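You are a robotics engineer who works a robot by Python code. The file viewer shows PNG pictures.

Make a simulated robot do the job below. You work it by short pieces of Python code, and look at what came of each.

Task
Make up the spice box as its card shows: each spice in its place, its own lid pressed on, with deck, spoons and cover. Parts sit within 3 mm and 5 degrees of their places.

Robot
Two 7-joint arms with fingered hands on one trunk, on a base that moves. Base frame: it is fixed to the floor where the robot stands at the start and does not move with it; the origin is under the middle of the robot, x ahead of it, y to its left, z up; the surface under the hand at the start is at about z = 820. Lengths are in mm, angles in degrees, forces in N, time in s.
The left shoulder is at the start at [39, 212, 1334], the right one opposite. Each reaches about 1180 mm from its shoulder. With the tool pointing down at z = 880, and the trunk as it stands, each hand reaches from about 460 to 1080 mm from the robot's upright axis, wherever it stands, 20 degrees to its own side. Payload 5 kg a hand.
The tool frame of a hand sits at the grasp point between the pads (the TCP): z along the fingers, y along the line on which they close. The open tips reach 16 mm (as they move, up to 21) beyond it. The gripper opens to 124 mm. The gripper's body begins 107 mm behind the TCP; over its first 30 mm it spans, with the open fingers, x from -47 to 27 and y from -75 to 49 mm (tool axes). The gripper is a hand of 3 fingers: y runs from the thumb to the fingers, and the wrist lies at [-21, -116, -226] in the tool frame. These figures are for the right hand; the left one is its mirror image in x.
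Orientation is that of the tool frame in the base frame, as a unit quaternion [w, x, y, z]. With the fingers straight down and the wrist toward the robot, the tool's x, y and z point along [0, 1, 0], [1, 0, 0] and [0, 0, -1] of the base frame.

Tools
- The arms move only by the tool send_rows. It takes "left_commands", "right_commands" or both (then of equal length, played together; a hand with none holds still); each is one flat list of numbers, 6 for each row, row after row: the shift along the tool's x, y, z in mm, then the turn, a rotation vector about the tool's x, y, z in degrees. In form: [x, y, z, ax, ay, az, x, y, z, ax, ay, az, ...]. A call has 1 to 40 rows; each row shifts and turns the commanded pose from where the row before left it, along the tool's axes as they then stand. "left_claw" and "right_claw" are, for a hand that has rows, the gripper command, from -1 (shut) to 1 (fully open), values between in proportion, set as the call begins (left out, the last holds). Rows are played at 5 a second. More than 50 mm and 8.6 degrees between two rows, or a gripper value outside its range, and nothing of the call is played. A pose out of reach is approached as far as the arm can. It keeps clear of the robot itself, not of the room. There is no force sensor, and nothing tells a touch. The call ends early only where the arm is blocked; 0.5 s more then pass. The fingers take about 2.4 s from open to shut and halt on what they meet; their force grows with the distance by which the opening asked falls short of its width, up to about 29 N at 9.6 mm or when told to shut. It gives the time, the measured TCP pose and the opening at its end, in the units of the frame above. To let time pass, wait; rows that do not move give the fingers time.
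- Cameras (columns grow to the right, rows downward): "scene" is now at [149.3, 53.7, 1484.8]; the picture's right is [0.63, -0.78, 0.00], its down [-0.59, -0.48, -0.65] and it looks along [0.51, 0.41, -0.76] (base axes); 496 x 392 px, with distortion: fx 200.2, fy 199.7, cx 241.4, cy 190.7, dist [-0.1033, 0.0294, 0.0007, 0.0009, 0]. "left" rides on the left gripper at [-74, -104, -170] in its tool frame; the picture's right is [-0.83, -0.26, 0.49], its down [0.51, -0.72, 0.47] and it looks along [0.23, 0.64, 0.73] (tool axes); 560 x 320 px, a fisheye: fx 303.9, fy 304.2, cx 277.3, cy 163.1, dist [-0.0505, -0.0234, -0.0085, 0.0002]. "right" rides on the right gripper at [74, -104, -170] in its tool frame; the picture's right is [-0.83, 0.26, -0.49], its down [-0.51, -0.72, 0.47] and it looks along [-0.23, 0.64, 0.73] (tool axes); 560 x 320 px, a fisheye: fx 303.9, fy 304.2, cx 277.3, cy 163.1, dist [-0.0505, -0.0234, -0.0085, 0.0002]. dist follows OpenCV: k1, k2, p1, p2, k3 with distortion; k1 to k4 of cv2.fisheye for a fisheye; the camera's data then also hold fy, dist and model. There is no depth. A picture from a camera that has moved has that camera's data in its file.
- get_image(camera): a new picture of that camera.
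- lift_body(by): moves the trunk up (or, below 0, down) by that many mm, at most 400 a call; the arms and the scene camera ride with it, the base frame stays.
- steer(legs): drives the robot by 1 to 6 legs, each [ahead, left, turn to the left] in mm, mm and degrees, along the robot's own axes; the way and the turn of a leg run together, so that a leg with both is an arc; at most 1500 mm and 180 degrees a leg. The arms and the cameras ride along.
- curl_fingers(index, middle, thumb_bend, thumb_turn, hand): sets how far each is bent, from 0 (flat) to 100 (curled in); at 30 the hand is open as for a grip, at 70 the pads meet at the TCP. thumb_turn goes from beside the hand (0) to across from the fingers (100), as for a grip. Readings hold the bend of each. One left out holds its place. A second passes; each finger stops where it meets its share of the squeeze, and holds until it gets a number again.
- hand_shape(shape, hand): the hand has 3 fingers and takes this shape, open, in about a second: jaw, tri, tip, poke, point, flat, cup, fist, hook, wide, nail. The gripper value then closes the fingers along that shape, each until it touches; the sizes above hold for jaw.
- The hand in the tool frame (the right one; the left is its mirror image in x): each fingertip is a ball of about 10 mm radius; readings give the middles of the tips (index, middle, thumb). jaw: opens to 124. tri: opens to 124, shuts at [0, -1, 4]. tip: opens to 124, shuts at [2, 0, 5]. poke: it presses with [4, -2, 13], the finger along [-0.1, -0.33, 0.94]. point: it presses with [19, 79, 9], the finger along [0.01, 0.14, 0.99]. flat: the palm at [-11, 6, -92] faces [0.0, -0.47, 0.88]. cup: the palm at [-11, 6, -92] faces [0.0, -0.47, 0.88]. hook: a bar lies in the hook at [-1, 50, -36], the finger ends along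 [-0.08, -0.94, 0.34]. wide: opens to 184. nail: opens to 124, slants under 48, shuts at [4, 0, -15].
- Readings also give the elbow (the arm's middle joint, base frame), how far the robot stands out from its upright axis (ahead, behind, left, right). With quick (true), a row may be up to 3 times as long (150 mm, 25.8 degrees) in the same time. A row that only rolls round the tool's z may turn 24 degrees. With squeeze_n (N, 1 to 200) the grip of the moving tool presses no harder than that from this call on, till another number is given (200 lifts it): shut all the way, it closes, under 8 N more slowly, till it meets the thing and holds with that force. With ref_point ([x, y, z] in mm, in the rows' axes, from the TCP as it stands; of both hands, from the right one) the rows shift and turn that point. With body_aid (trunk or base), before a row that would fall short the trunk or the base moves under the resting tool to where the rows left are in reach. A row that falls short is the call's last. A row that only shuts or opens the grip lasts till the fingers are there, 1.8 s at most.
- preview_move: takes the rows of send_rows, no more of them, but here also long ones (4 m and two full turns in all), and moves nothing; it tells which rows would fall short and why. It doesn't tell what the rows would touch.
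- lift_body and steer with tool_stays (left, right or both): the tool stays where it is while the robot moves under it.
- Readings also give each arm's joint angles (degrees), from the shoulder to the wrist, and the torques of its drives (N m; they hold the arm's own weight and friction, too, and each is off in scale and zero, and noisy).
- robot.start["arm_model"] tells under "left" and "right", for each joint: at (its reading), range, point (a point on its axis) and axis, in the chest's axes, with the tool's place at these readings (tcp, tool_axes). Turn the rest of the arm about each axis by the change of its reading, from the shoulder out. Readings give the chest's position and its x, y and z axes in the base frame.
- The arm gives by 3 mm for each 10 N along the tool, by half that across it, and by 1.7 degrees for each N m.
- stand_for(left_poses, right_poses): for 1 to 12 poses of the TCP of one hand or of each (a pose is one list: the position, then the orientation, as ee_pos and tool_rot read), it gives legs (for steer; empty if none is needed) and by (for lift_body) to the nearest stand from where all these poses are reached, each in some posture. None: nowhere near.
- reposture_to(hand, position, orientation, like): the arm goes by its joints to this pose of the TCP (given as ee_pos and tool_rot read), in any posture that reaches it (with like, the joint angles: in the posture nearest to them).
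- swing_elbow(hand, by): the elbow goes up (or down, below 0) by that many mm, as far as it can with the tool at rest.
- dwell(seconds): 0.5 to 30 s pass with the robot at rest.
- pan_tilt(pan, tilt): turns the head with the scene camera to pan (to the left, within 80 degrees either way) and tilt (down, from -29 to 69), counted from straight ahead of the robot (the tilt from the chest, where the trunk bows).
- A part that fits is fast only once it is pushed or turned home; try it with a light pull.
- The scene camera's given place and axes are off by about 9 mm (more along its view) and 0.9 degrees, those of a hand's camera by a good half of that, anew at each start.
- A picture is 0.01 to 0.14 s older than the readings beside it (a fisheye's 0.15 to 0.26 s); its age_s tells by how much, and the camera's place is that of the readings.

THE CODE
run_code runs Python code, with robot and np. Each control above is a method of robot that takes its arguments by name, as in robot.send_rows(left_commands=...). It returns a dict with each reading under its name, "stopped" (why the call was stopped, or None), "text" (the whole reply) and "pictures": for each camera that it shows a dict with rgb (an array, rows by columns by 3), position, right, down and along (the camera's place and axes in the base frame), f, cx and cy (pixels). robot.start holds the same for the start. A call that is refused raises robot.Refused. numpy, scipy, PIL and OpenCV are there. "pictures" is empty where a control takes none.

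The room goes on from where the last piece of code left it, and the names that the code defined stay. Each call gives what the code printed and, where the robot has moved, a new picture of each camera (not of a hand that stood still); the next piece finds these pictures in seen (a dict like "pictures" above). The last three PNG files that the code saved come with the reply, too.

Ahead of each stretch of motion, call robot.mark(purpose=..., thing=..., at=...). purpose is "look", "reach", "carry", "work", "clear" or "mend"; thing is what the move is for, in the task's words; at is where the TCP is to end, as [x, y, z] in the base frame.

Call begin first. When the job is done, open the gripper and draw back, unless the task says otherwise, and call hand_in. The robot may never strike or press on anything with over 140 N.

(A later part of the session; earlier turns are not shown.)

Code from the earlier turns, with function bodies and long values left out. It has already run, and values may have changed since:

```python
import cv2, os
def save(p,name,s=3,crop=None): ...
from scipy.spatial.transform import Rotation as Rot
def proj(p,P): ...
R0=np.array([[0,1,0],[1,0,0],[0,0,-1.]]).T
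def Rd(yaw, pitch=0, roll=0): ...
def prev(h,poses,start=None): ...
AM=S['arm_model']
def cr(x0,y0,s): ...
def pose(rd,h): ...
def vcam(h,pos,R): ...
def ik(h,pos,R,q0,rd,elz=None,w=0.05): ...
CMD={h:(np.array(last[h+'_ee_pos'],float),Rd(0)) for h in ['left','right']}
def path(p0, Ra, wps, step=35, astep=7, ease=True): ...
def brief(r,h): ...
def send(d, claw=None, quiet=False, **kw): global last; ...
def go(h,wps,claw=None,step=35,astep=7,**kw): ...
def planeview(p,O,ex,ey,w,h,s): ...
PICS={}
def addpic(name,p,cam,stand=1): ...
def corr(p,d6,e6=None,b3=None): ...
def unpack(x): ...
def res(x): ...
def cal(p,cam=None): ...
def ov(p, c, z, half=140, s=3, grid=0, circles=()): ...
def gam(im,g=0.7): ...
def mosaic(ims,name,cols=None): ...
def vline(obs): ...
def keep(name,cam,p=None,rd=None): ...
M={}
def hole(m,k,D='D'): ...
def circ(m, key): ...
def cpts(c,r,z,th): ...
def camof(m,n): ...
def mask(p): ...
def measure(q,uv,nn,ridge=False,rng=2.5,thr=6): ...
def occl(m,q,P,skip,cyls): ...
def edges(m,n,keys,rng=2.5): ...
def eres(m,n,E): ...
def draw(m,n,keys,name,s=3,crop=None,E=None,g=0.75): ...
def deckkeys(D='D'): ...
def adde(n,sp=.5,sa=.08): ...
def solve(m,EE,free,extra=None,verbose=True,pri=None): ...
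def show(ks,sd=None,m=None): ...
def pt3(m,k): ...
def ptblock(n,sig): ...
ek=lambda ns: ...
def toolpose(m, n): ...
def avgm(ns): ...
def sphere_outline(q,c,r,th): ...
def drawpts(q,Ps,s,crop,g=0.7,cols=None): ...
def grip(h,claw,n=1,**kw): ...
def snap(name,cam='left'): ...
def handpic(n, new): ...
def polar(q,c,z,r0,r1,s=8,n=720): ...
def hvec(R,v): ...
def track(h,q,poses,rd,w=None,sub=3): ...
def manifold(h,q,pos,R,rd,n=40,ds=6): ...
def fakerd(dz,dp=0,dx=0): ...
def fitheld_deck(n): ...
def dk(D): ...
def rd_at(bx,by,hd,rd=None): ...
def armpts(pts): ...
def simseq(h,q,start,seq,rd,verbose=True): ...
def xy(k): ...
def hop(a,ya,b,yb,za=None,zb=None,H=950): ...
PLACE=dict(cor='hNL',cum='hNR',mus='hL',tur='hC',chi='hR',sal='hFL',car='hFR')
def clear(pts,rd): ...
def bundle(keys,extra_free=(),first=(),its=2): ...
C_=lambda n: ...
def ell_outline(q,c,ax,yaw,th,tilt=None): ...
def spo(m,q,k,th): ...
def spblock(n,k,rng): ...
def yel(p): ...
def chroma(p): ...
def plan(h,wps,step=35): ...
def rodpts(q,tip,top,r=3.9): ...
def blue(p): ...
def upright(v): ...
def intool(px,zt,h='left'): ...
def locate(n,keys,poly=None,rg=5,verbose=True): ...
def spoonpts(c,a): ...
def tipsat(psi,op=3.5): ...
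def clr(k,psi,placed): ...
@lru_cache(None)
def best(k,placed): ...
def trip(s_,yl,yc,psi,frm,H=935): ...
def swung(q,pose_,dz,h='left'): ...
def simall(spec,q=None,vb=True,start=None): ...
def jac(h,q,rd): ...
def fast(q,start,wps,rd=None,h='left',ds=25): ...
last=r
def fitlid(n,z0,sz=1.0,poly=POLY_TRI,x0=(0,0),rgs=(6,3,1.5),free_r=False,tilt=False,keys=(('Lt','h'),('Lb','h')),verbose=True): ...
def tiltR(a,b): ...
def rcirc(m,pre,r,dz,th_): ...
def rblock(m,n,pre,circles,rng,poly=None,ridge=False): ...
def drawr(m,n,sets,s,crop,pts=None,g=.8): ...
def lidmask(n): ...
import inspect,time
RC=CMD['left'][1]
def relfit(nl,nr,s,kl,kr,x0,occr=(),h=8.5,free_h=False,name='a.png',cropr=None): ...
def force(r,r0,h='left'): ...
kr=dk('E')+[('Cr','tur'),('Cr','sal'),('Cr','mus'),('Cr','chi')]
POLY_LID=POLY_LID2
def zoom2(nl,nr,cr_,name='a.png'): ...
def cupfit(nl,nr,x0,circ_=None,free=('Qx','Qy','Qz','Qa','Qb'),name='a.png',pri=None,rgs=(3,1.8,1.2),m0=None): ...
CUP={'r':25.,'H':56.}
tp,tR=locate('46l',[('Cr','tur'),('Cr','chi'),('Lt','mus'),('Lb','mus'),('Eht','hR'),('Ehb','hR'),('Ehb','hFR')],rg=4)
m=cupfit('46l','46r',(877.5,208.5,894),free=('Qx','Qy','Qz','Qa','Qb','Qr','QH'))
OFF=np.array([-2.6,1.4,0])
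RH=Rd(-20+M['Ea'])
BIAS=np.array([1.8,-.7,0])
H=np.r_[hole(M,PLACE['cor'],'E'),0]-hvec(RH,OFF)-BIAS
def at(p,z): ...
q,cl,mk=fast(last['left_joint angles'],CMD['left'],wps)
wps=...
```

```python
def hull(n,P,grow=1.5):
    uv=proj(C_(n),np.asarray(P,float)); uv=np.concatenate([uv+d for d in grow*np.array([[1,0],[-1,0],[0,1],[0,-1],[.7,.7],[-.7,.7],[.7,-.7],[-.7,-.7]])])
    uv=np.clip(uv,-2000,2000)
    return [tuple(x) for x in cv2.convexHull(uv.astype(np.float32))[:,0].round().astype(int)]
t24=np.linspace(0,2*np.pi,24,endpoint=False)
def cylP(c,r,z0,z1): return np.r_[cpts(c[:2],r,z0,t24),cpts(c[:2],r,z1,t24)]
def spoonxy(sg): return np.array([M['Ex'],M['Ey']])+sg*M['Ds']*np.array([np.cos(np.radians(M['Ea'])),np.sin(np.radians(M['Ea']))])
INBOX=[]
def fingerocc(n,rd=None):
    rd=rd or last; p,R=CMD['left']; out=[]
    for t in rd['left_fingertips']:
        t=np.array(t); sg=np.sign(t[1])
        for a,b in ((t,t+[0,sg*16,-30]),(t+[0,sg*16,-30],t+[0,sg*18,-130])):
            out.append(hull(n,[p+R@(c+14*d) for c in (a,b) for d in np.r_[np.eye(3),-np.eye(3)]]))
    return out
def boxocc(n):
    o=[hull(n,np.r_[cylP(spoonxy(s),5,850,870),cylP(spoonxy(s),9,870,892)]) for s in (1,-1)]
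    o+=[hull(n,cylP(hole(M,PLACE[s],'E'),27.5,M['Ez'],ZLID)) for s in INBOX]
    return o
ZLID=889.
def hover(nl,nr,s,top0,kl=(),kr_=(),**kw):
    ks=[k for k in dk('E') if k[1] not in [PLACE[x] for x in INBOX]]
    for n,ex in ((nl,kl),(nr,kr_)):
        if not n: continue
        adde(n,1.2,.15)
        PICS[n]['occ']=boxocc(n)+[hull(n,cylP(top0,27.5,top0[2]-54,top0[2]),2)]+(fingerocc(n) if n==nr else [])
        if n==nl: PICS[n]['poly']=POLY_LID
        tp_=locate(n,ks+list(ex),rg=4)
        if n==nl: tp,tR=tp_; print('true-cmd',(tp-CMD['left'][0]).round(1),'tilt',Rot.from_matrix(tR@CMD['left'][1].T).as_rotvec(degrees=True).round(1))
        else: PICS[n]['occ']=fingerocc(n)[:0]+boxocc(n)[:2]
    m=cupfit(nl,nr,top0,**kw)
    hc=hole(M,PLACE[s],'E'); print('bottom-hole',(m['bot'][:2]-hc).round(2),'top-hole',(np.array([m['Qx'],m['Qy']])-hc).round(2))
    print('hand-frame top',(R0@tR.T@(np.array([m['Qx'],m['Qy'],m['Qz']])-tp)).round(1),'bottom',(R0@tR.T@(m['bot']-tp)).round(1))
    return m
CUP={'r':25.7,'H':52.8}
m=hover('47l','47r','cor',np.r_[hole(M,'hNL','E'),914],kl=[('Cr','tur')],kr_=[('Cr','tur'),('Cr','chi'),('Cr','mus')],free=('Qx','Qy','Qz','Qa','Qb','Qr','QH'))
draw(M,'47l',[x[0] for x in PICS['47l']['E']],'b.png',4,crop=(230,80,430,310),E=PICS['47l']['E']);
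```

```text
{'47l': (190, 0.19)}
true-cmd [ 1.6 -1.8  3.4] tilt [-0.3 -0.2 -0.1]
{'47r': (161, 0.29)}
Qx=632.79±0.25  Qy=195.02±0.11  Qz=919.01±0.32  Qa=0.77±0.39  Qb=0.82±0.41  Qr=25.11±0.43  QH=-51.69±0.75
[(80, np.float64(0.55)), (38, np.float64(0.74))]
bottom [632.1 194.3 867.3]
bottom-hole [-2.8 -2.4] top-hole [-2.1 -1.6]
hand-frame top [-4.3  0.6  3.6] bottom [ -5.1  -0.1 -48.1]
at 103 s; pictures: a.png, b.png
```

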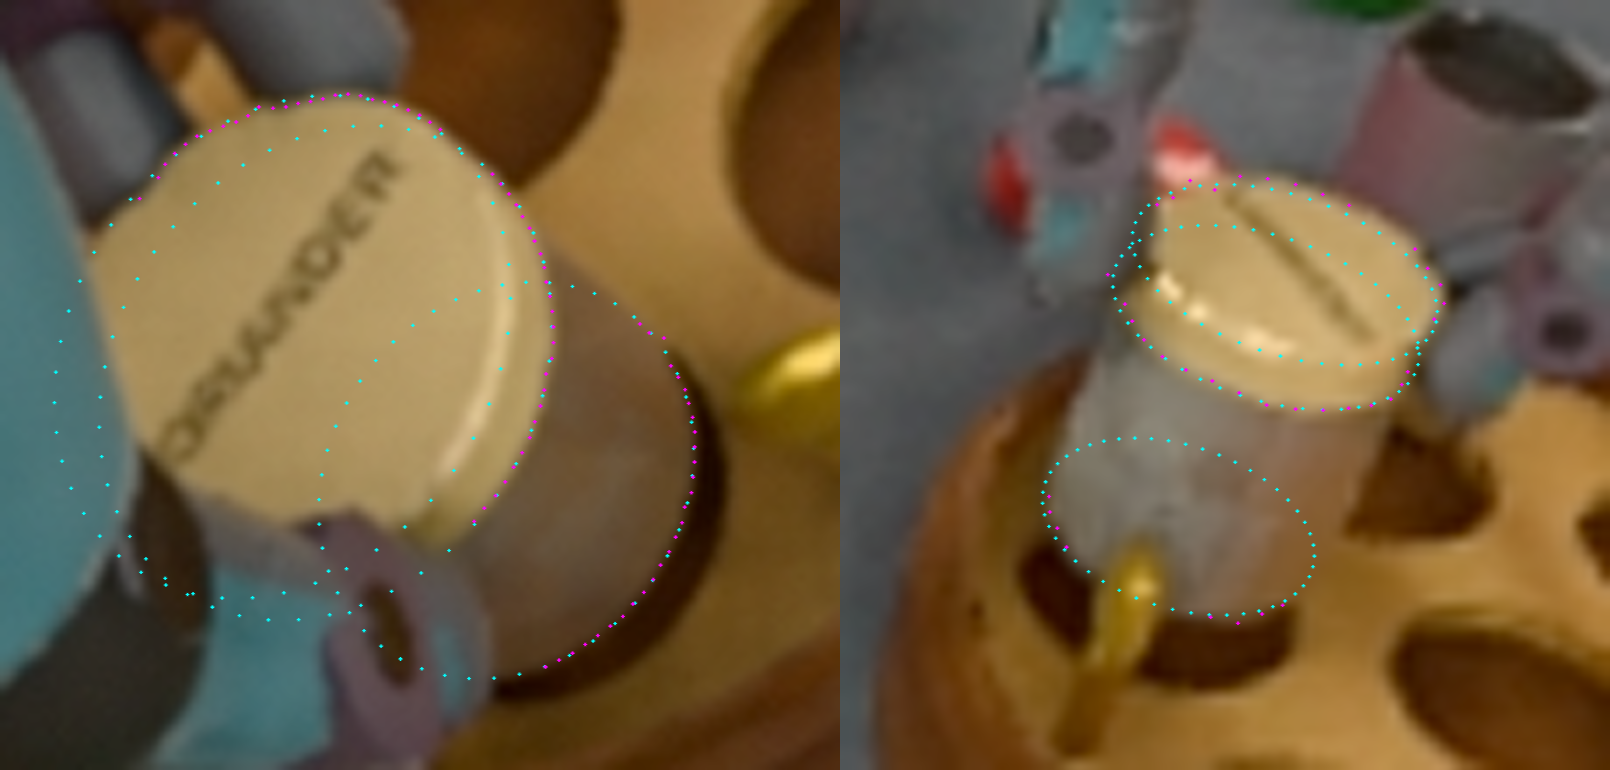

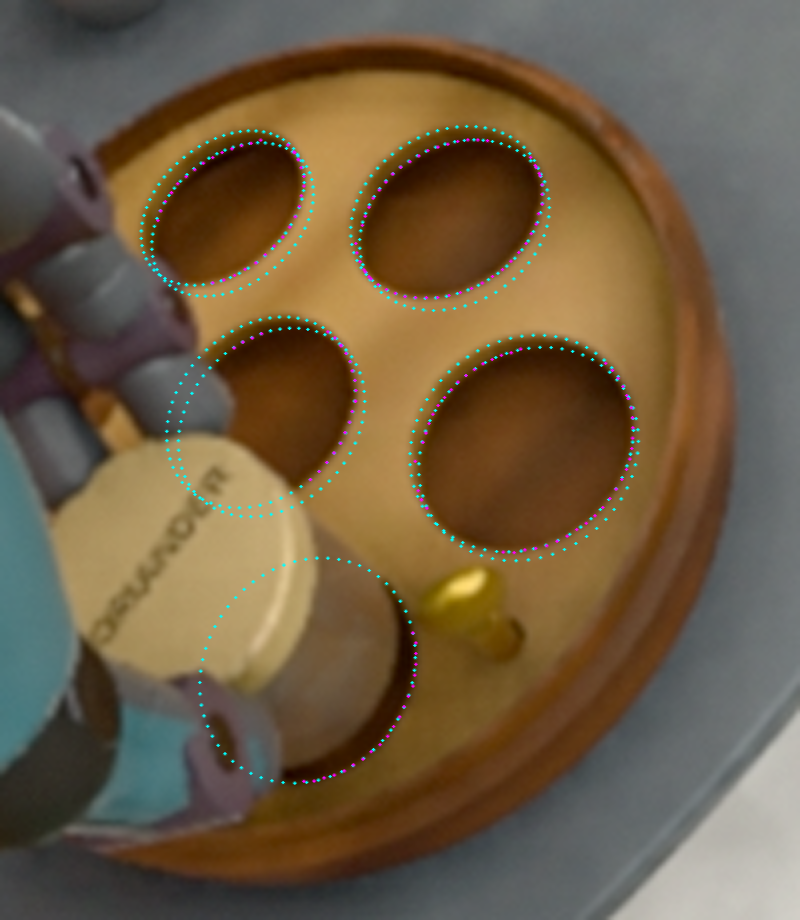

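```python
H=H+[1.8,2.2,0]
r=go('left',[(at(H,904),RH)],step=4)
snap('48l','left'); snap('48r','right')
m=hover('48l','48r','cor',np.r_[hole(M,'hNL','E'),910],kl=[('Cr','tur')],kr_=[('Cr','tur'),('Cr','chi'),('Cr','mus')],free=('Qx','Qy','Qz','Qa','Qb','Qr','QH'))
```

```text
left t 103.5 stop None pos [638.1 196.2 904. ] err [ 0.9 -1.5  0. ] rot [-0.3  0.   0.1] w 42.2 elbow uvz [ 446.  536. 1003.]
   q [30.9, 36.1, -50.7, 130.1, 12.1, -87.4, 51.9] tips [[-12.4, 27.6, 4.1], [12.5, 27.6, 4.4], [0.7, -36.8, 3.2]] bend [58.0, 58.0, 57.0, 100.0] base [146.1, 143.7, -0.1] chest [140.0, 144.8, 1372.8]
{'48l': (189, 0.17)}
true-cmd [ 1.5 -2.2  1.8] tilt [-0.3 -0.2 -0.1]
{'48r': (156, 0.3)}
Qx=635.68±0.25  Qy=197.13±0.11  Qz=907.77±0.32  Qa=-0.12±0.40  Qb=0.01±0.41  Qr=25.86±0.45  QH=-52.67±0.82
[(79, np.float64(0.49)), (39, np.float64(0.45))]
bottom [635.8 197.1 855.1]
bottom-hole [0.9 0.5] top-hole [0.8 0.5]
hand-frame top [-3.2  1.   1.9] bottom [ -3.4   1.3 -50.7]
at 104 s; pictures: scene, left, a.png
```

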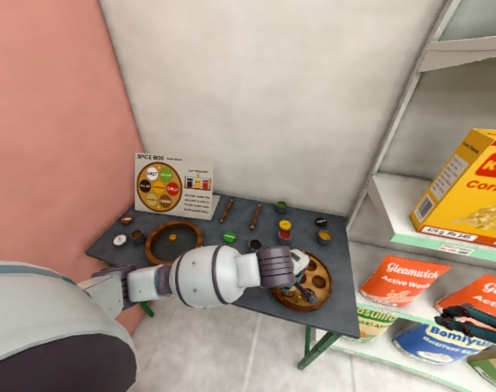

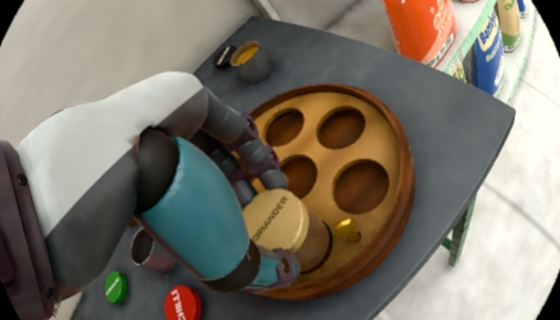

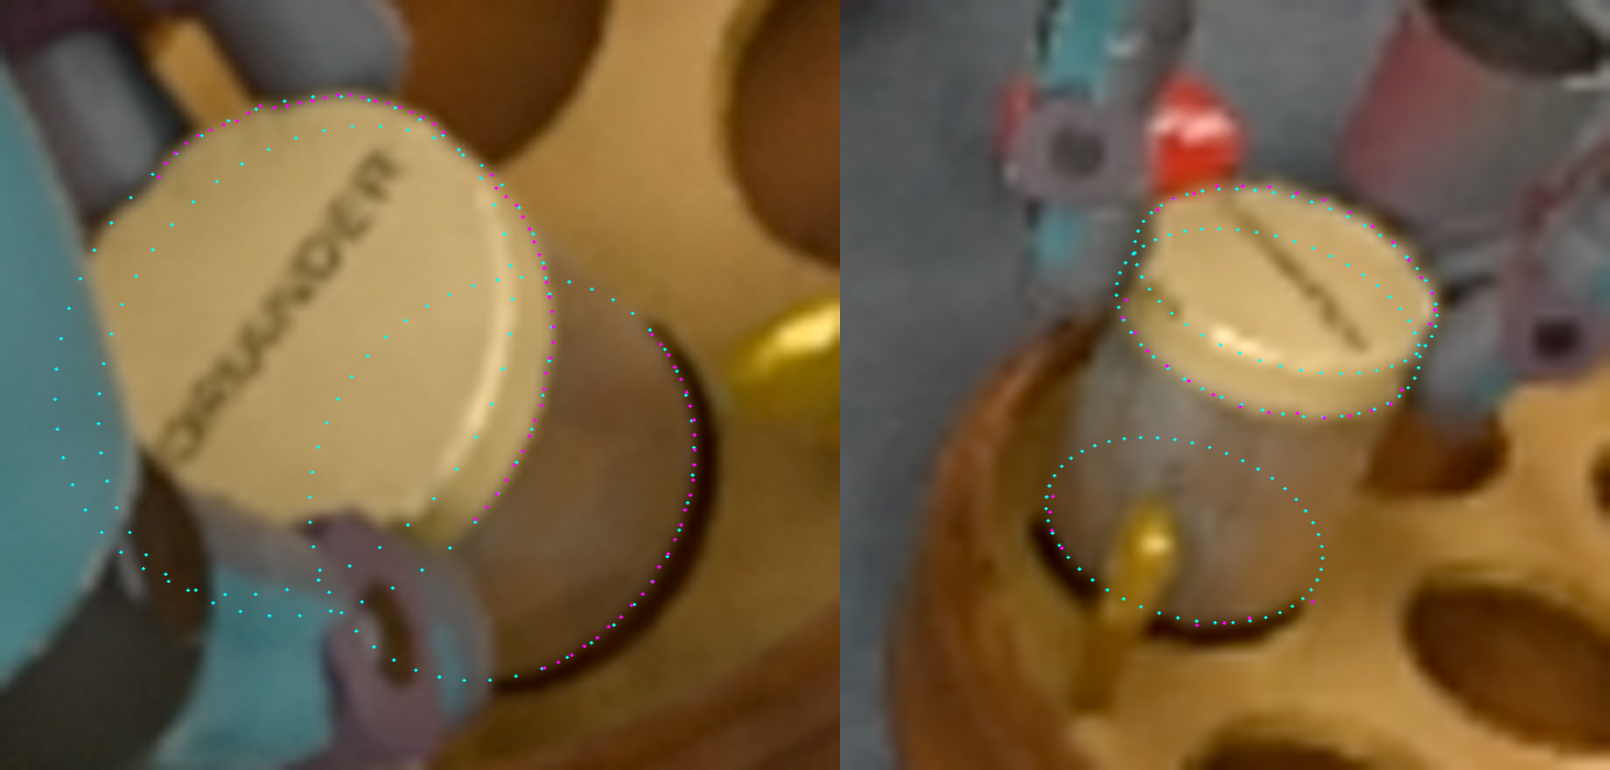

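```python
def snap2(i,cams=('left','right')):
    for _ in range(2): robot.get_image(camera='scene')
    for c in cams: snap('%d%s'%(i,c[0]),c)
rfree=last; H=H+[-.6,-.3,0]
r=go('left',[(at(H,896),RH,4),(at(H,884),RH,6)])
print(force(last,rfree))
snap2(49)
m=hover('49l','49r','cor',np.r_[hole(M,'hNL','E'),889],kl=[('Cr','tur')],kr_=[('Cr','tur'),('Cr','chi'),('Cr','mus')],circ_=[(27.0,0,'far'),(27.3,'Qh','near')])
```

```text
left t 104.8 stop None pos [637.3 195.9 884.7] err [ 0.7 -1.5  0.7] rot [-0.2 -0.1  0.1] w 42.2 elbow uvz [437. 535. 998.]
   q [29.6, 36.1, -51.3, 128.6, 10.5, -85.2, 52.0] tips [[-12.4, 27.6, 4.1], [12.5, 27.6, 4.4], [0.7, -36.8, 3.2]] bend [58.0, 58.0, 57.0, 100.0] base [146.1, 143.7, -0.1] chest [139.8, 144.8, 1372.8]
(array([ 0.9, -0.1,  0.1]), array([-0.1, -0.2,  0.2, -0.1,  0.1, -0.4,  0. ]))
{'49l': (172, 0.23)}
true-cmd [ 2.2 -2.2  3.8] tilt [-0.4 -0.4 -0.1]
{'49r': (142, 0.28)}
Qx=634.46±0.32  Qy=196.54±0.13  Qz=892.17±0.43  Qa=0.94±0.55  Qb=-1.71±0.87
[(50, np.float64(0.52)), (28, np.float64(0.5))]
bottom [633.6 198.1 839.4]
bottom-hole [-1.2  1.5] top-hole [-0.4 -0.1]
hand-frame top [-4.4  0.5  4.4] bottom [ -6.    2.2 -48.3]
at 105 s; pictures: scene, left, a.png
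```

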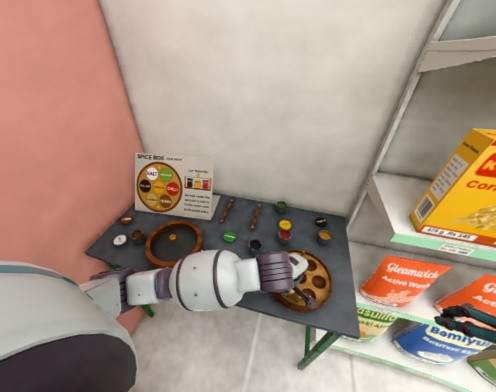

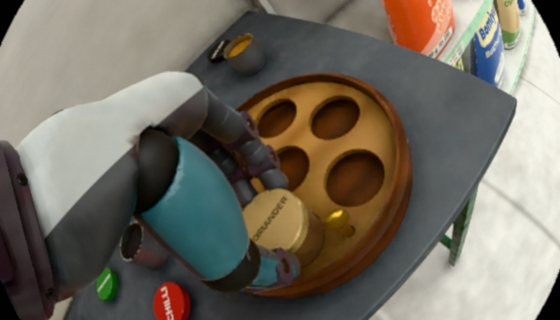

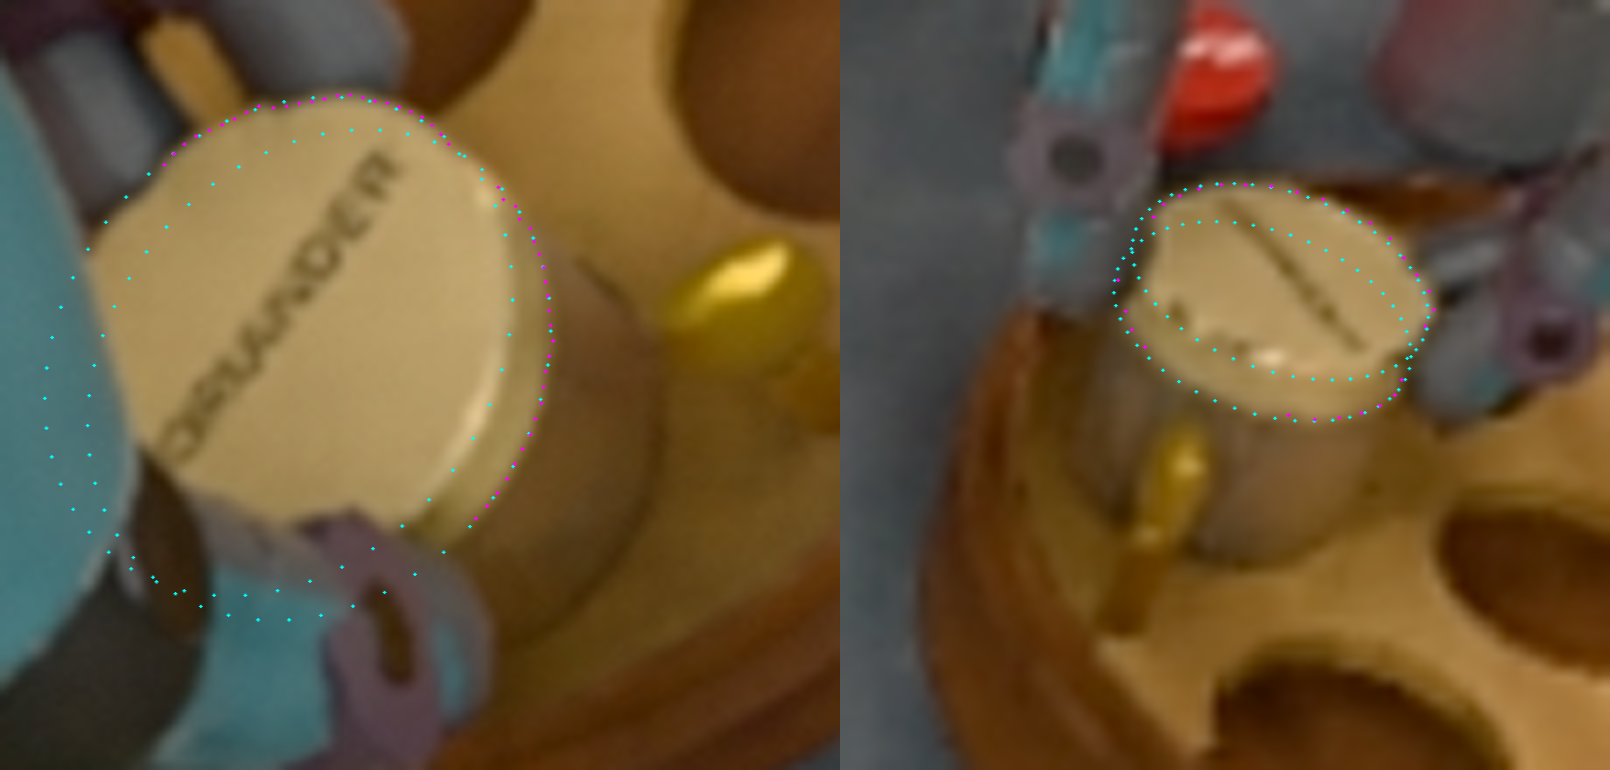

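```python
a=robot.get_image(camera='left'); print(a['text'],a['taken'],{k:v for k,v in a['pictures']['left'].items() if k!='rgb'})
print({k:v for k,v in PICS['49l'].items() if k in('age_s','position')},{k:v for k,v in PICS['49r'].items() if k in('age_s','position')})
snap2(50)
m=hover('50l','50r','cor',np.r_[hole(M,'hNL','E'),889],kl=[('Cr','tur')],kr_=[('Cr','tur'),('Cr','chi'),('Cr','mus')],circ_=[(27.0,0,'far'),(27.3,'Qh','near')])
```

```text
taken  {'position': array([ 522.7,  141.1, 1054.6]), 'right': array([-0.4, -0.8, -0.5]), 'down': array([-0.6,  0.6, -0.5]), 'along': array([ 0.7,  0.1, -0.7]), 'f': 303.9, 'cx': 277.3, 'cy': 163.1, 'fy': 304.2, 'dist': array([-0.1, -0. , -0. ,  0. ]), 'model': 'fisheye', 'age_s': 0.175}
{'position': array([ 522.7,  141.1, 1054.6]), 'age_s': 0.175} {'position': array([ 426. , -241.5, 1185.1]), 'age_s': 0.219}
{'50l': (175, 0.21)}
true-cmd [ 2.2 -2.2  3.8] tilt [-0.4 -0.4 -0.1]
{'50r': (150, 0.29)}
Qx=634.39±0.32  Qy=196.54±0.13  Qz=892.16±0.43  Qa=0.90±0.55  Qb=-1.62±0.87
[(50, np.float64(0.52)), (28, np.float64(0.54))]
bottom [633.6 198.  839.4]
bottom-hole [-1.3  1.4] top-hole [-0.5 -0.1]
hand-frame top [-4.5  0.5  4.4] bottom [ -5.9   2.1 -48.3]
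at 105 s; pictures: a.png
```

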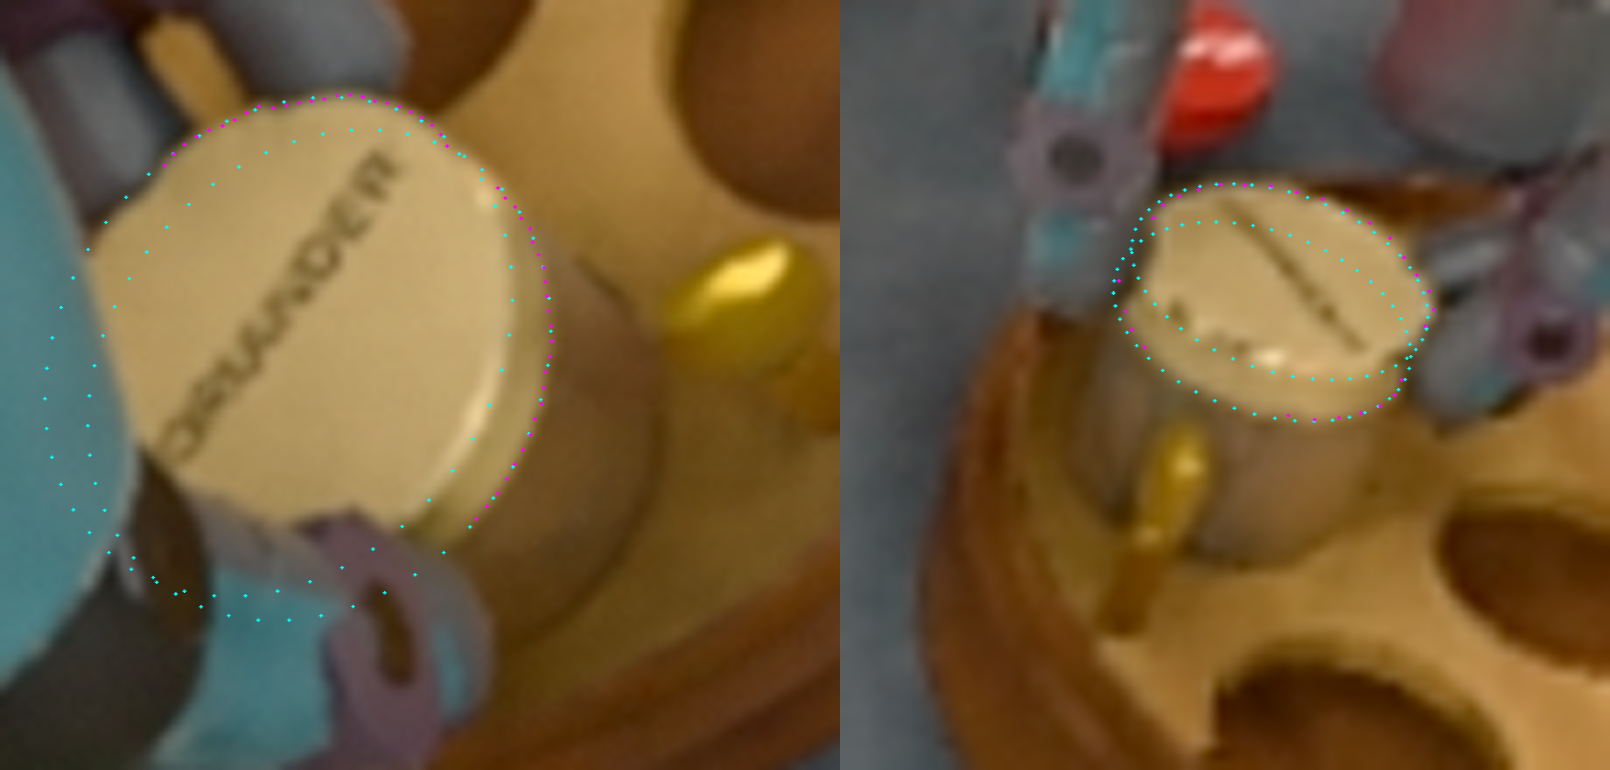

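```python
def gos(wps,claw=None,still=1,h='left',step=35,astep=7,**kw):
    ps=path(*CMD[h],wps,step,astep); return send({h:list(ps)+[ps[-1]]*still},claw=None if claw is None else {h:claw},**kw)
r=gos([(at(H,880),RH,4)])
print(force(last,rfree))
def snap2(i,cams=('left','right')):
    for c in cams: snap('%d%s'%(i,c[0]),c)
snap2(51)
m=hover('51l','51r','cor',np.r_[hole(M,'hNL','E'),886],kl=[('Cr','tur')],kr_=[('Cr','tur'),('Cr','chi'),('Cr','mus')],circ_=[(27.0,0,'far'),(27.3,'Qh','near')])
```

```text
left t 105.3 stop None pos [637.  196.1 884.3] err [ 0.4 -1.3  4.3] rot [-0.3 -0.1  0.1] w 42.2 elbow uvz [437. 538. 999.]
   q [29.4, 36.2, -51.2, 128.6, 10.4, -84.9, 52.1] tips [[-12.4, 27.6, 4.1], [12.5, 27.6, 4.4], [0.7, -36.8, 3.2]] bend [58.0, 58.0, 57.0, 100.0] base [146.1, 143.7, -0.1] chest [139.3, 143.5, 1373.5]
(array([ 2. , -1.3,  6.7]), array([ 0.1, -0.3, -0. , -0.1, -0. , -0.7, -0. ]))
{'51l': (177, 0.2)}
true-cmd [ 1.9 -2.2  4.4] tilt [-0.4 -0.4 -0. ]
{'51r': (147, 0.33)}
Qx=634.96±0.33  Qy=196.85±0.13  Qz=887.78±0.44  Qa=0.17±0.57  Qb=-0.60±0.87
[(49, np.float64(0.48)), (26, np.float64(0.47))]
bottom [634.8 197.4 835. ]
bottom-hole [-0.   0.8] top-hole [0.1 0.2]
hand-frame top [-3.7  1.   3.4] bottom [ -4.4   1.8 -49.4]
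at 105 s; pictures: scene, a.png
```

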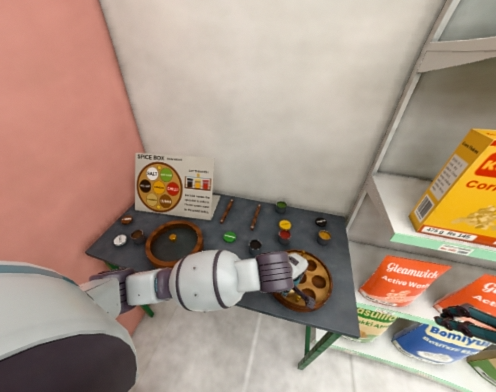

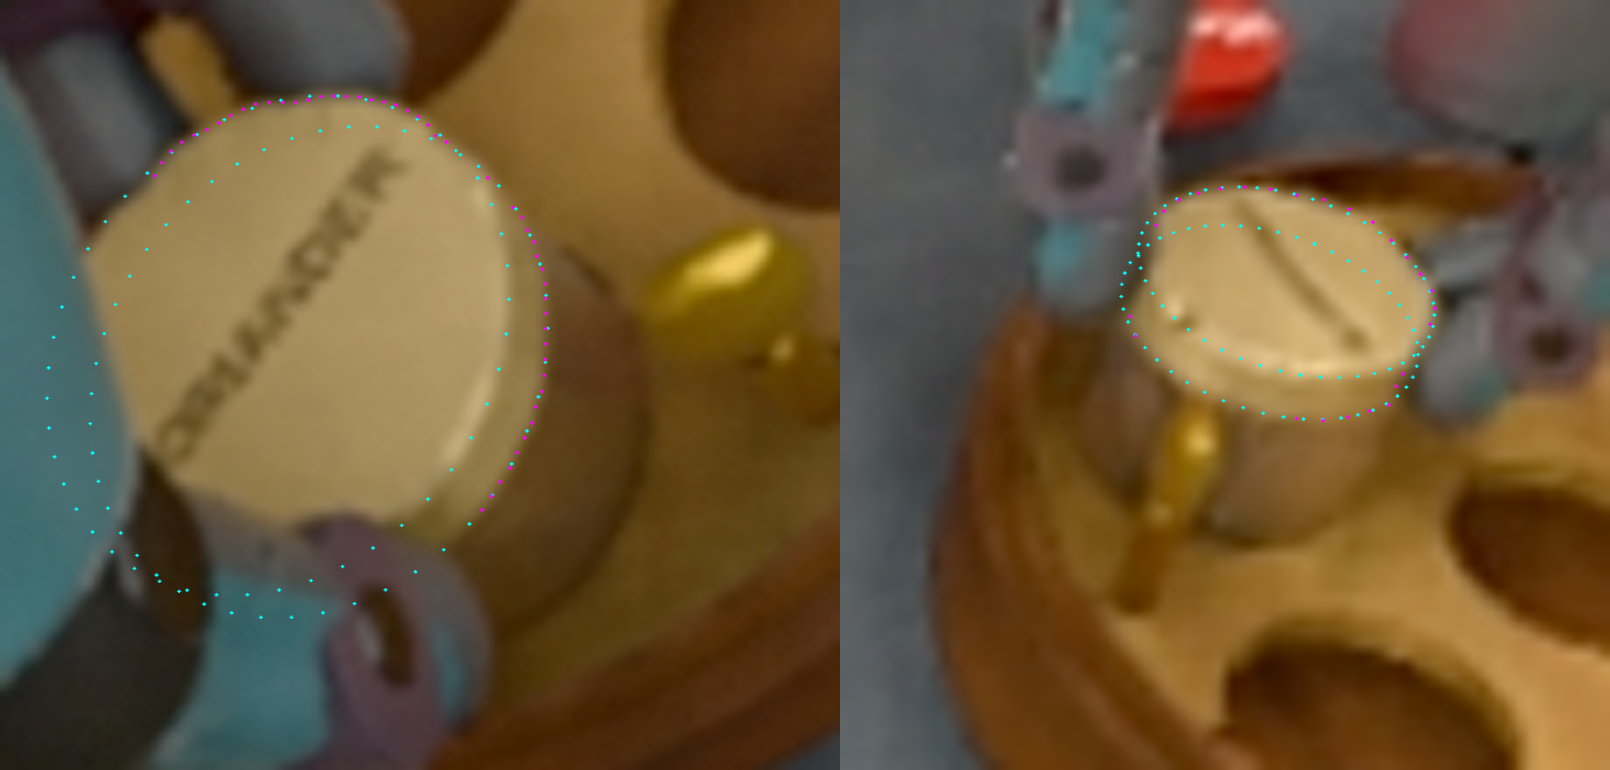

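```python
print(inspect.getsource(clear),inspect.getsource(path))
q0=np.array(last['left_joint angles']); Lc=xy('Lcum'); Cc=xy('Ccum'); Hc=hole(M,'hNR','E')
print(Lc,Cc,Hc)
import itertools
res=[]
t0=time.time()
for vx,vy,vyaw,ly in itertools.product((640,700,760,820),(450,560,680),(-10,5,20,35),(30,38)):
    wps=[(at(H,915),RH),(at(H+[10,40,0],935),RH),((vx,vy,938),Rd(vyaw)),(at(Lc+[10,-40],925),Rd(ly)),(at(Lc,885),Rd(ly)),(at(Lc,837),Rd(ly))]
    q,cl,mk=fast(q0,CMD['left'],wps); res.append((vx,vy,vyaw,ly,cl,q.round(),mk[-1]))
res.sort(key=lambda x:-min(x[4]['lsh']-30,(80-x[4]['q2'])*4,x[4]['jl']*5,x[4]['wall']))
for x in res[:15]: print(x)
print(time.time()-t0)
```

```text
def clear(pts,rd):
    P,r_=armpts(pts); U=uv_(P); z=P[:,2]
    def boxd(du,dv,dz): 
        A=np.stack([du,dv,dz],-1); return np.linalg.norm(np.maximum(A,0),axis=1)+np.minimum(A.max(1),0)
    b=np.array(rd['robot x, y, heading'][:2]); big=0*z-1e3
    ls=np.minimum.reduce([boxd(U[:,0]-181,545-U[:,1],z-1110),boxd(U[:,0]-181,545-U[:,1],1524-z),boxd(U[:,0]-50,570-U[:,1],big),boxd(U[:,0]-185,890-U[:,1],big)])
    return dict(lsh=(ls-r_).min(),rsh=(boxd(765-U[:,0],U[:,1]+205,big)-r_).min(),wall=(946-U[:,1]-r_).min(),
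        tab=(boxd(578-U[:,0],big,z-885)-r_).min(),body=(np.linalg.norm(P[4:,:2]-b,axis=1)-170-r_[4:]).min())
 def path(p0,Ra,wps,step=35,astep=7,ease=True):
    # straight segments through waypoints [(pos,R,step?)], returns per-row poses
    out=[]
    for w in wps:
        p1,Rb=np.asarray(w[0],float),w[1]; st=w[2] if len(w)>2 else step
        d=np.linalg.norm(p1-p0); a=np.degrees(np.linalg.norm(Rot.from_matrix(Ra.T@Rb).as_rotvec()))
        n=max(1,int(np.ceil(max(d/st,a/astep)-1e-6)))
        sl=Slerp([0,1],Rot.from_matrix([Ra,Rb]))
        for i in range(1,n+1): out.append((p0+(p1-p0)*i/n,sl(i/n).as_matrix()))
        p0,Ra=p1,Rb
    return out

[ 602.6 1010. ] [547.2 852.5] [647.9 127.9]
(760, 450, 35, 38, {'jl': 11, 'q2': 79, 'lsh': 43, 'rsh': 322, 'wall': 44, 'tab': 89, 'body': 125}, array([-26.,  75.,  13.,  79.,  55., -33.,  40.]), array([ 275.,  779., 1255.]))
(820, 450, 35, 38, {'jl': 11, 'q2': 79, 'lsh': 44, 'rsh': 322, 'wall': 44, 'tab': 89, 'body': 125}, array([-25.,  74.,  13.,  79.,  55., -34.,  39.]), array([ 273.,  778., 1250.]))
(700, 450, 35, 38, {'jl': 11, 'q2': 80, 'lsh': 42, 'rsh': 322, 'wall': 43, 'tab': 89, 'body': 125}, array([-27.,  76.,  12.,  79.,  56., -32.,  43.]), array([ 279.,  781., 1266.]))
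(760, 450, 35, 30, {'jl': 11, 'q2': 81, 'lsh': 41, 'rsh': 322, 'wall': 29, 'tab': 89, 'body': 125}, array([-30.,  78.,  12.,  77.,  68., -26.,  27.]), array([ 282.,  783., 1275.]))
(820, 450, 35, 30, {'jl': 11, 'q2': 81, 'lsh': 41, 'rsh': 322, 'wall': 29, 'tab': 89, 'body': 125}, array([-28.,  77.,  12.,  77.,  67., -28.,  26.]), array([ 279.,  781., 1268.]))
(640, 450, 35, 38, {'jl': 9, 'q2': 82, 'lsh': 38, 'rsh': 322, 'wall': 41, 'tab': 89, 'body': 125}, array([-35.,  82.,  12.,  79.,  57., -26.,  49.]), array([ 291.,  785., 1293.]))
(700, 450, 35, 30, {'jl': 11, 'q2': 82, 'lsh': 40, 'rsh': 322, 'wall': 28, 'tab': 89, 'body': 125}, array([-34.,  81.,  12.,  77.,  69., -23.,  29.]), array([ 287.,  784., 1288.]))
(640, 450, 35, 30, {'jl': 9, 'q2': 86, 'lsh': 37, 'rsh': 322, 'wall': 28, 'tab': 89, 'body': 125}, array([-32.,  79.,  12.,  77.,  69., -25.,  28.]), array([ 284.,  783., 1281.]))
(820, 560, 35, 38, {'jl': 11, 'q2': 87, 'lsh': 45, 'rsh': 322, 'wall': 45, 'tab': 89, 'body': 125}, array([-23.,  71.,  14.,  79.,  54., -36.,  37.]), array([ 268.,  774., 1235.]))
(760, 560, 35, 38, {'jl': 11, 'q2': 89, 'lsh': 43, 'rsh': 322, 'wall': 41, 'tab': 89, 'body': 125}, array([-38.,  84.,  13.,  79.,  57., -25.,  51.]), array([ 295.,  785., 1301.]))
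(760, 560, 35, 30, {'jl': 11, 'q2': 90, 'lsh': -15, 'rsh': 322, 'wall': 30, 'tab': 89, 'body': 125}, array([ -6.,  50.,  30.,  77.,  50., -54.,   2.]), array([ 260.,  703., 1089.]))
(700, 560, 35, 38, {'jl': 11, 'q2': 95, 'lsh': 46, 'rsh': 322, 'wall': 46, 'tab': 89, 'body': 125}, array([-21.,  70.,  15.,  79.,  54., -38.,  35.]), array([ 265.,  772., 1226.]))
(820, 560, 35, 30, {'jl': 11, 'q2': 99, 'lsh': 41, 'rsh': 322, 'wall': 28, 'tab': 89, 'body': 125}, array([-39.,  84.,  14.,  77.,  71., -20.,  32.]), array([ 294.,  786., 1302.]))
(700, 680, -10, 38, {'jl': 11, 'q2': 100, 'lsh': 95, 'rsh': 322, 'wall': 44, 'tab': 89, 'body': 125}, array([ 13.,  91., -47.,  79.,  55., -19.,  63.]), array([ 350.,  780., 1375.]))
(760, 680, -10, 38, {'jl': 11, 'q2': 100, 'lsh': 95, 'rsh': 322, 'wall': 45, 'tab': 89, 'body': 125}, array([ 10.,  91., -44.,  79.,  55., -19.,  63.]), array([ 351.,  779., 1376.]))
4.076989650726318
at 105 s; pictures: none, as the robot has not moved
```

```python
def cost(cl,wps,p0,extra=0):
    P=np.array([p0]+[np.asarray(w[0],float) for w in wps]); L=np.linalg.norm(np.diff(P,axis=0),axis=1).sum()
    return L/10+extra+8*max(0,cl['q2']-74)+3*max(0,42-cl['lsh'])+10*max(0,8-cl['jl'])+2*max(0,35-cl['wall'])+2*max(0,40-cl['tab'])+2*max(0,50-cl['body'])+2*max(0,50-cl['rsh'])
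def opt(f,x0,sg,n=250,seed=0,lo=None,hi=None):
    rg=np.random.default_rng(seed); x=np.array(x0,float); best=f(x); sg=np.array(sg,float)
    for i in range(n):
        s=sg*(1 if i<n/3 else .5 if i<2*n/3 else .2); y=x+rg.normal(size=len(x))*s*(rg.random(len(x))<.6)
        if lo is not None: y=np.clip(y,lo,hi)
        c=f(y)
        if c[0]<best[0]: x,best=y,c
    return x,best
def outb(x):
    wps=[(at(H,915),RH),(at(H+[8,35,0],935),Rd(-4)),((x[0],x[1],x[2]),Rd(x[3])),((x[4],x[5],x[6]),Rd(x[7])),(at(Lc+[5,-25],915),Rd(39)),(at(Lc,885),Rd(39)),(at(Lc,837),Rd(39))]
    q,cl,mk=fast(q0,CMD['left'],wps)
    return cost(cl,wps,CMD['left'][0],(abs(x[3]+4)+abs(x[7]-x[3])+abs(39-x[7]))/8),cl,q.round(),mk[-1],wps
t0=time.time()
for sd_ in (0,1):
    x,b=opt(outb,[720,450,938,35,640,800,938,50],[60,80,10,15,60,60,10,12],n=250,seed=sd_,lo=[560,300,930,-30,540,600,930,-10],hi=[800,700,1000,80,760,930,1000,85])
    print(x.round(),b[:4],time.time()-t0)
```

```text
[660. 434. 945.  38. 630. 801. 930.  39.] (np.float64(97.40272383513906), {'jl': 10, 'q2': 74, 'lsh': 42, 'rsh': 322, 'wall': 45, 'tab': 89, 'body': 125}, array([-25.,  74.,  13.,  80.,  54., -34.,  42.]), array([ 274.,  778., 1252.])) 6.79408597946167
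[652. 441. 952.  37. 646. 717. 940.  38.] (np.float64(97.48302900119141), {'jl': 9, 'q2': 74, 'lsh': 43, 'rsh': 322, 'wall': 46, 'tab': 89, 'body': 125}, array([-24.,  73.,  13.,  80.,  54., -35.,  40.]), array([ 271.,  777., 1245.])) 14.552053928375244
at 105 s; pictures: none, as the robot has not moved
```

```python
W1=outb([660,434,942,38,630,801,930,39]); print(W1[:4]); q1=fast(q0,CMD['left'],W1[4])[0]; s1=(at(Lc,837),Rd(39))
for cy in (30,39,50,60):
    wps=[(at(Lc,880),Rd(39)),(at(Lc+[-10,-30],905),Rd(39)),(at(Cc,900),Rd(cy)),(at(Cc,876),Rd(cy))]
    q2,cl,mk=fast(q1,s1,wps); print(cy,q2.round(),cl,mk[-1])
    def back(x):
        wps=[(at(Cc,930),Rd(cy)),((x[0],x[1],x[2]),Rd(x[3])),((x[4],x[5],x[6]),Rd(x[7])),(at(Hc+[0,40],958),Rd(10.7)),(at(Hc,940),Rd(10.7)),(at(Hc,884),Rd(10.7))]
        q,cl,mk=fast(q2,(at(Cc,876),Rd(cy)),wps)
        return cost(cl,wps,at(Cc,876),(abs(x[3]-cy)+abs(x[7]-x[3])+abs(10.7-x[7]))/8),cl,q.round(),mk[-1],wps
    if cy in(39,50):
        x,b=opt(back,[600,700,960,45,660,434,960,38],[60,80,10,15,60,60,10,12],n=200,lo=[540,550,958,-30,540,250,958,-10],hi=[800,850,1000,80,800,560,1000,85]); print('  ',x.round(),b[:4])
```

```text
(np.float64(97.38543494166328), {'jl': 10, 'q2': 74, 'lsh': 42, 'rsh': 322, 'wall': 45, 'tab': 89, 'body': 125}, array([-25.,  74.,  13.,  80.,  54., -34.,  42.]), array([ 274.,  778., 1253.]))
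30 [-43.  61.  35. 108.  42. -47.  43.] {'jl': 21, 'q2': 74, 'lsh': 25, 'rsh': 682, 'wall': 45, 'tab': 113, 'body': 270} [ 163.  766. 1220.]
39 [-40.  60.  33. 110.  35. -53.  54.] {'jl': 24, 'q2': 74, 'lsh': 14, 'rsh': 682, 'wall': 45, 'tab': 113, 'body': 268} [ 167.  763. 1210.]
   [566. 592. 960.  49. 607. 464. 958.  40.] (np.float64(220.09606102902427), {'jl': 5, 'q2': 74, 'lsh': 9, 'rsh': 248, 'wall': 88, 'tab': 45, 'body': 99}, array([  36.,   24.,  -60.,  122.,    0., -102.,   71.]), array([482., 430., 980.]))
50 [-37.  61.  30. 111.  30. -61.  67.] {'jl': 27, 'q2': 74, 'lsh': 5, 'rsh': 682, 'wall': 45, 'tab': 113, 'body': 267} [ 177.  761. 1201.]
   [584. 550. 960.  49. 617. 436. 962.  35.] (np.float64(242.78173716394966), {'jl': 5, 'q2': 74, 'lsh': 1, 'rsh': 248, 'wall': 87, 'tab': 45, 'body': 99}, array([  36.,   24.,  -60.,  122.,    0., -102.,   71.]), array([483., 431., 981.]))
60 [-34.  61.  27. 111.  27. -68.  77.] {'jl': 28, 'q2': 74, 'lsh': 2, 'rsh': 682, 'wall': 45, 'tab': 113, 'body': 267} [ 192.  761. 1197.]
at 105 s; pictures: none, as the robot has not moved
```

```python
def cost(cl,wps,p0,extra=0,q2m=81):
    P=np.array([p0]+[np.asarray(w[0],float) for w in wps]); L=np.linalg.norm(np.diff(P,axis=0),axis=1).sum()
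    return L/10+extra+8*max(0,cl['q2']-q2m)+3*max(0,42-cl['lsh'])+10*max(0,8-cl['jl'])+2*max(0,35-cl['wall'])+2*max(0,40-cl['tab'])+2*max(0,50-cl['body'])+2*max(0,50-cl['rsh'])
def trip(x):
    ly,cy=x[4],x[5]
    wps=[(at(H,915),RH),(at(H+[8,35,0],935),Rd(-4)),((x[0],x[1],x[2]),Rd(x[3])),(at(Lc+[5,-25],915),Rd(ly)),(at(Lc,837),Rd(ly)),(at(Lc,880),Rd(ly)),(at(Lc+[-10,-30],905),Rd(ly)),(at(Cc,900),Rd(cy)),(at(Cc,876),Rd(cy)),
         (at(Cc,930),Rd(cy)),((x[6],x[7],960),Rd(x[8])),((x[9],x[10],960),Rd(x[11])),(at(Hc+[0,40],955),Rd(x[12])),(at(Hc,935),Rd(x[12])),(at(Hc,884),Rd(x[12]))]
    q,cl,mk=fast(q0,CMD['left'],wps,ds=35)
    ys=np.array([-4,x[3],ly,cy,x[8],x[11],x[12]])
    return cost(cl,wps,CMD['left'][0],np.abs(np.diff(ys)).sum()/8),cl,q.round(),[mk[4],mk[8],mk[-1]],wps
lo=[560,300,930,-30,30,0,540,550,-20,540,250,-20,0]; hi=[850,700,1000,80,40,60,850,850,80,850,560,80,16]
t0=time.time()
for sd_ in (0,1):
    x,b=opt(trip,[660,450,942,33,38,22,600,700,30,660,434,30,10],[60,60,10,10,2,8,60,60,10,60,60,10,3],n=350,seed=sd_,lo=lo,hi=hi); print(x.round(),b[:4],time.time()-t0)
```

```text
[648. 661. 952.  -8.  33.  60. 593. 725.  53. 639. 466.  39.   7.] (np.float64(392.5629579577797), {'jl': 8, 'q2': 103, 'lsh': 66, 'rsh': 252, 'wall': 35, 'tab': 71, 'body': 122}, array([ 46.,  29., -71., 123.,   8., -99.,  79.]), [array([ 353.,  778., 1384.]), array([ 325.,  781., 1436.]), array([ 543.,  458., 1037.])]) 18.216580152511597
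[753. 569. 954.  50.  33.   2. 642. 597.  55. 656. 510.  12.   7.] (np.float64(269.7289479310516), {'jl': 8, 'q2': 80, 'lsh': 29, 'rsh': 252, 'wall': 35, 'tab': 47, 'body': 101}, array([  36.,   25.,  -60.,  123.,    1., -100.,   68.]), [array([ 267.,  777., 1243.]), array([ 171.,  774., 1242.]), array([483., 436., 982.])]) 40.137001514434814
at 105 s; pictures: none, as the robot has not moved
```

```python
print(AM['left']['range'])
def trip(x,q0_=None,ds=35):
    ly,cy=x[4],x[5]
    wps=[(at(H,915),RH),(at(H+[8,35,0],935),Rd(-4)),((x[0],x[1],x[2]),Rd(x[3])),(at(Lc+[5,-25],915),Rd(ly)),(at(Lc,837),Rd(ly)),(at(Lc,880),Rd(ly)),(at(Lc+[-10,-30],905),Rd(ly)),(at(Cc,900),Rd(cy)),(at(Cc,876),Rd(cy)),
         (at(Cc,930),Rd(cy)),((x[6],x[7],960),Rd(x[8])),((x[9],x[10],960),Rd(x[11])),(at(Hc+[0,40],955),Rd(x[12])),(at(Hc,935),Rd(x[12])),(at(Hc,884),Rd(x[12]))]
    q,cl,mk=fast(q0 if q0_ is None else q0_,CMD['left'],wps,ds=ds)
    ys=np.array([-4,x[3],ly,cy,x[8],x[11],x[12]])
    return cost(cl,wps,CMD['left'][0],np.abs(np.diff(ys)).sum()/6+max(0,55-cl['lsh']),q2m=200),cl,q.round(),[mk[4],mk[8],mk[-1]],wps
x,b=opt(trip,[648,661,945,-5,36,50,593,725,50,639,466,39,9],[40,60,10,8,2,8,40,60,10,40,60,10,2],n=400,seed=3,lo=lo,hi=hi); print(x.round(),b[:4]); XT=x
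for dz in (-25,-10,10,25):
    try:
        qq=swung(q0,None,dz); qq=qq[0] if isinstance(qq,tuple) else qq
        print(dz,trip(x,qq,ds=15)[1:4])
    except Exception as e: print(e)
print(trip(x,ds=10)[1:4])
```

```text
[[-66.0, 170.0], [-23.0, 147.0], [-147.0, 147.0], [2.0, 144.0], [-164.0, 164.0], [-115.0, 115.0], [-172.0, 172.0]]
[625. 628. 936.  -1.  35.  35. 568. 742.  33. 645. 447.  31.   8.] (np.float64(211.67504736251624), {'jl': 8, 'q2': 108, 'lsh': 56, 'rsh': 250, 'wall': 37, 'tab': 54, 'body': 112}, array([  41.,   27.,  -66.,  123.,    5., -100.,   75.]), [array([ 372.,  772., 1404.]), array([ 324.,  775., 1469.]), array([ 516.,  447., 1010.])])
-25 ({'jl': 8, 'q2': 84, 'lsh': 6, 'rsh': 250, 'wall': 40, 'tab': 47, 'body': 97}, array([  35.,   24.,  -59.,  123.,    0., -101.,   68.]), [array([ 278.,  778., 1252.]), array([ 165.,  761., 1204.]), array([473., 434., 975.])])
-10 ({'jl': 8, 'q2': 109, 'lsh': 60, 'rsh': 250, 'wall': 39, 'tab': 53, 'body': 110}, array([  41.,   27.,  -65.,  123.,    5., -100.,   75.]), [array([ 380.,  770., 1396.]), array([ 330.,  775., 1460.]), array([ 510.,  448., 1005.])])
10 ({'jl': 8, 'q2': 108, 'lsh': 52, 'rsh': 250, 'wall': 41, 'tab': 58, 'body': 115}, array([  43.,   28.,  -68.,  123.,    6., -100.,   77.]), [array([ 356.,  778., 1372.]), array([ 323.,  778., 1454.]), array([ 523.,  453., 1017.])])
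25 ({'jl': 8, 'q2': 107, 'lsh': 47, 'rsh': 250, 'wall': 41, 'tab': 64, 'body': 119}, array([  45.,   29.,  -70.,  123.,    8., -100.,   79.]), [array([ 351.,  779., 1367.]), array([ 317.,  780., 1449.]), array([ 534.,  456., 1028.])])
({'jl': 8, 'q2': 108, 'lsh': 56, 'rsh': 250, 'wall': 40, 'tab': 55, 'body': 112}, array([  42.,   28.,  -67.,  123.,    5., -100.,   76.]), [array([ 360.,  777., 1372.]), array([ 327.,  778., 1453.]), array([ 516.,  452., 1012.])])
at 105 s; pictures: none, as the robot has not moved
```

```python
x=XT.copy(); x[:4]=[632,665,936,-6]
for dz in (-25,0,25):
    qq=swung(q0,None,dz) if dz else q0; qq=qq[0] if isinstance(qq,tuple) else qq
    print(dz,trip(x,qq,ds=15)[1:4])
RL=Rd(35); PL=np.r_[Lc,0]-hvec(RL,[1,0,0])
wps=[(at(H,883.5),RH,4),(at(H,885),RH,4),(at(H,915),RH,20),(at(H+[0,35,0],935),Rd(-7)),((632,665,936),Rd(-6),45),(at(PL+[3,-25,0],915),RL,40),(at(PL,898),RL,20),(at(PL,885),RL,15)]
ps=path(*CMD['left'],wps); print(len(ps))
print(prev('left',[w[:2] for w in wps])['text'].split('\n')[0])
```

```text
-25 ({'jl': 7, 'q2': 88, 'lsh': -12, 'rsh': 250, 'wall': 41, 'tab': 48, 'body': 95}, array([  34.,   24.,  -57.,  123.,   -1., -101.,   67.]), [array([ 268.,  771., 1225.]), array([ 161.,  753., 1186.]), array([466., 431., 970.])])
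0 ({'jl': 8, 'q2': 108, 'lsh': 50, 'rsh': 250, 'wall': 41, 'tab': 60, 'body': 116}, array([  44.,   28.,  -69.,  123.,    7., -100.,   78.]), [array([ 354.,  778., 1370.]), array([ 320.,  779., 1452.]), array([ 527.,  454., 1022.])])
25 ({'jl': 8, 'q2': 107, 'lsh': 43, 'rsh': 250, 'wall': 41, 'tab': 72, 'body': 122}, array([  47.,   29.,  -72.,  123.,    9., -100.,   81.]), [array([ 349.,  780., 1365.]), array([ 312.,  782., 1444.]), array([ 544.,  458., 1039.])])
28
every row is in reach
at 105 s; pictures: scene
```

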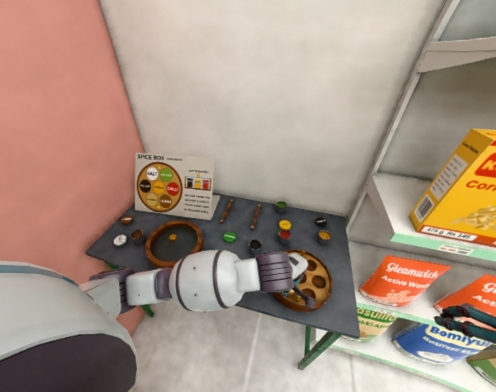

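```python
qq=swung(q0,None,-25); qq=qq[0] if isinstance(qq,tuple) else qq
cl=fast(qq,CMD['left'],wps,ds=15)[1]; print(cl)
if cl['lsh']>15:
    robot.mark(purpose='clear',thing='coriander cup',at=list(at(H,915)))
    go('left',wps[:3],claw=0.18)
    INBOX.append('cor')
    robot.mark(purpose='reach',thing='cumin lid',at=list(at(PL,837)))
    gos(wps[3:])
    snap2(52); save(gam(PICS['52l']['rgb'],.75),'a.png',2); save(gam(PICS['52r']['rgb'],.75),'b.png',5,crop=(100,10,280,150))
```

```text
{'jl': -49, 'q2': 112, 'lsh': 46, 'rsh': 322, 'wall': 37, 'tab': 81, 'body': 113}
left t 106.5 stop None pos [635.4 196.8 913.4] err [-1.2 -0.6 -1.6] rot [-0.2 -0.1  0.1] w 67.9 elbow uvz [ 453.  531. 1005.]
   q [31.5, 36.1, -50.5, 131.1, 12.6, -88.7, 52.1] tips [[-11.4, 43.6, 4.5], [12.9, 44.1, 4.9], [1.1, -48.2, 4.1]] bend [48.0, 48.0, 49.0, 100.0] base [146.1, 143.7, -0.1] chest [139.1, 143.9, 1374.4]
left t 111.7 stop None pos [ 601.8 1009.9  883.6] err [-0.   0.5 -1.4] rot [-0.4 -0.2 -0. ] w 72.3 elbow uvz [ 358.  776. 1407.]
   q [3.8, 97.3, -40.6, 82.5, 62.6, -15.1, 58.7] tips [[-12.2, 46.2, 5.7], [13.6, 45.8, 4.8], [-0.5, -48.1, 2.7]] bend [46.0, 47.0, 47.0, 99.0] base [146.1, 143.7, -0.1] chest [138.8, 144.1, 1374.9]
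at 112 s; pictures: scene, left, a.png, b.png
```

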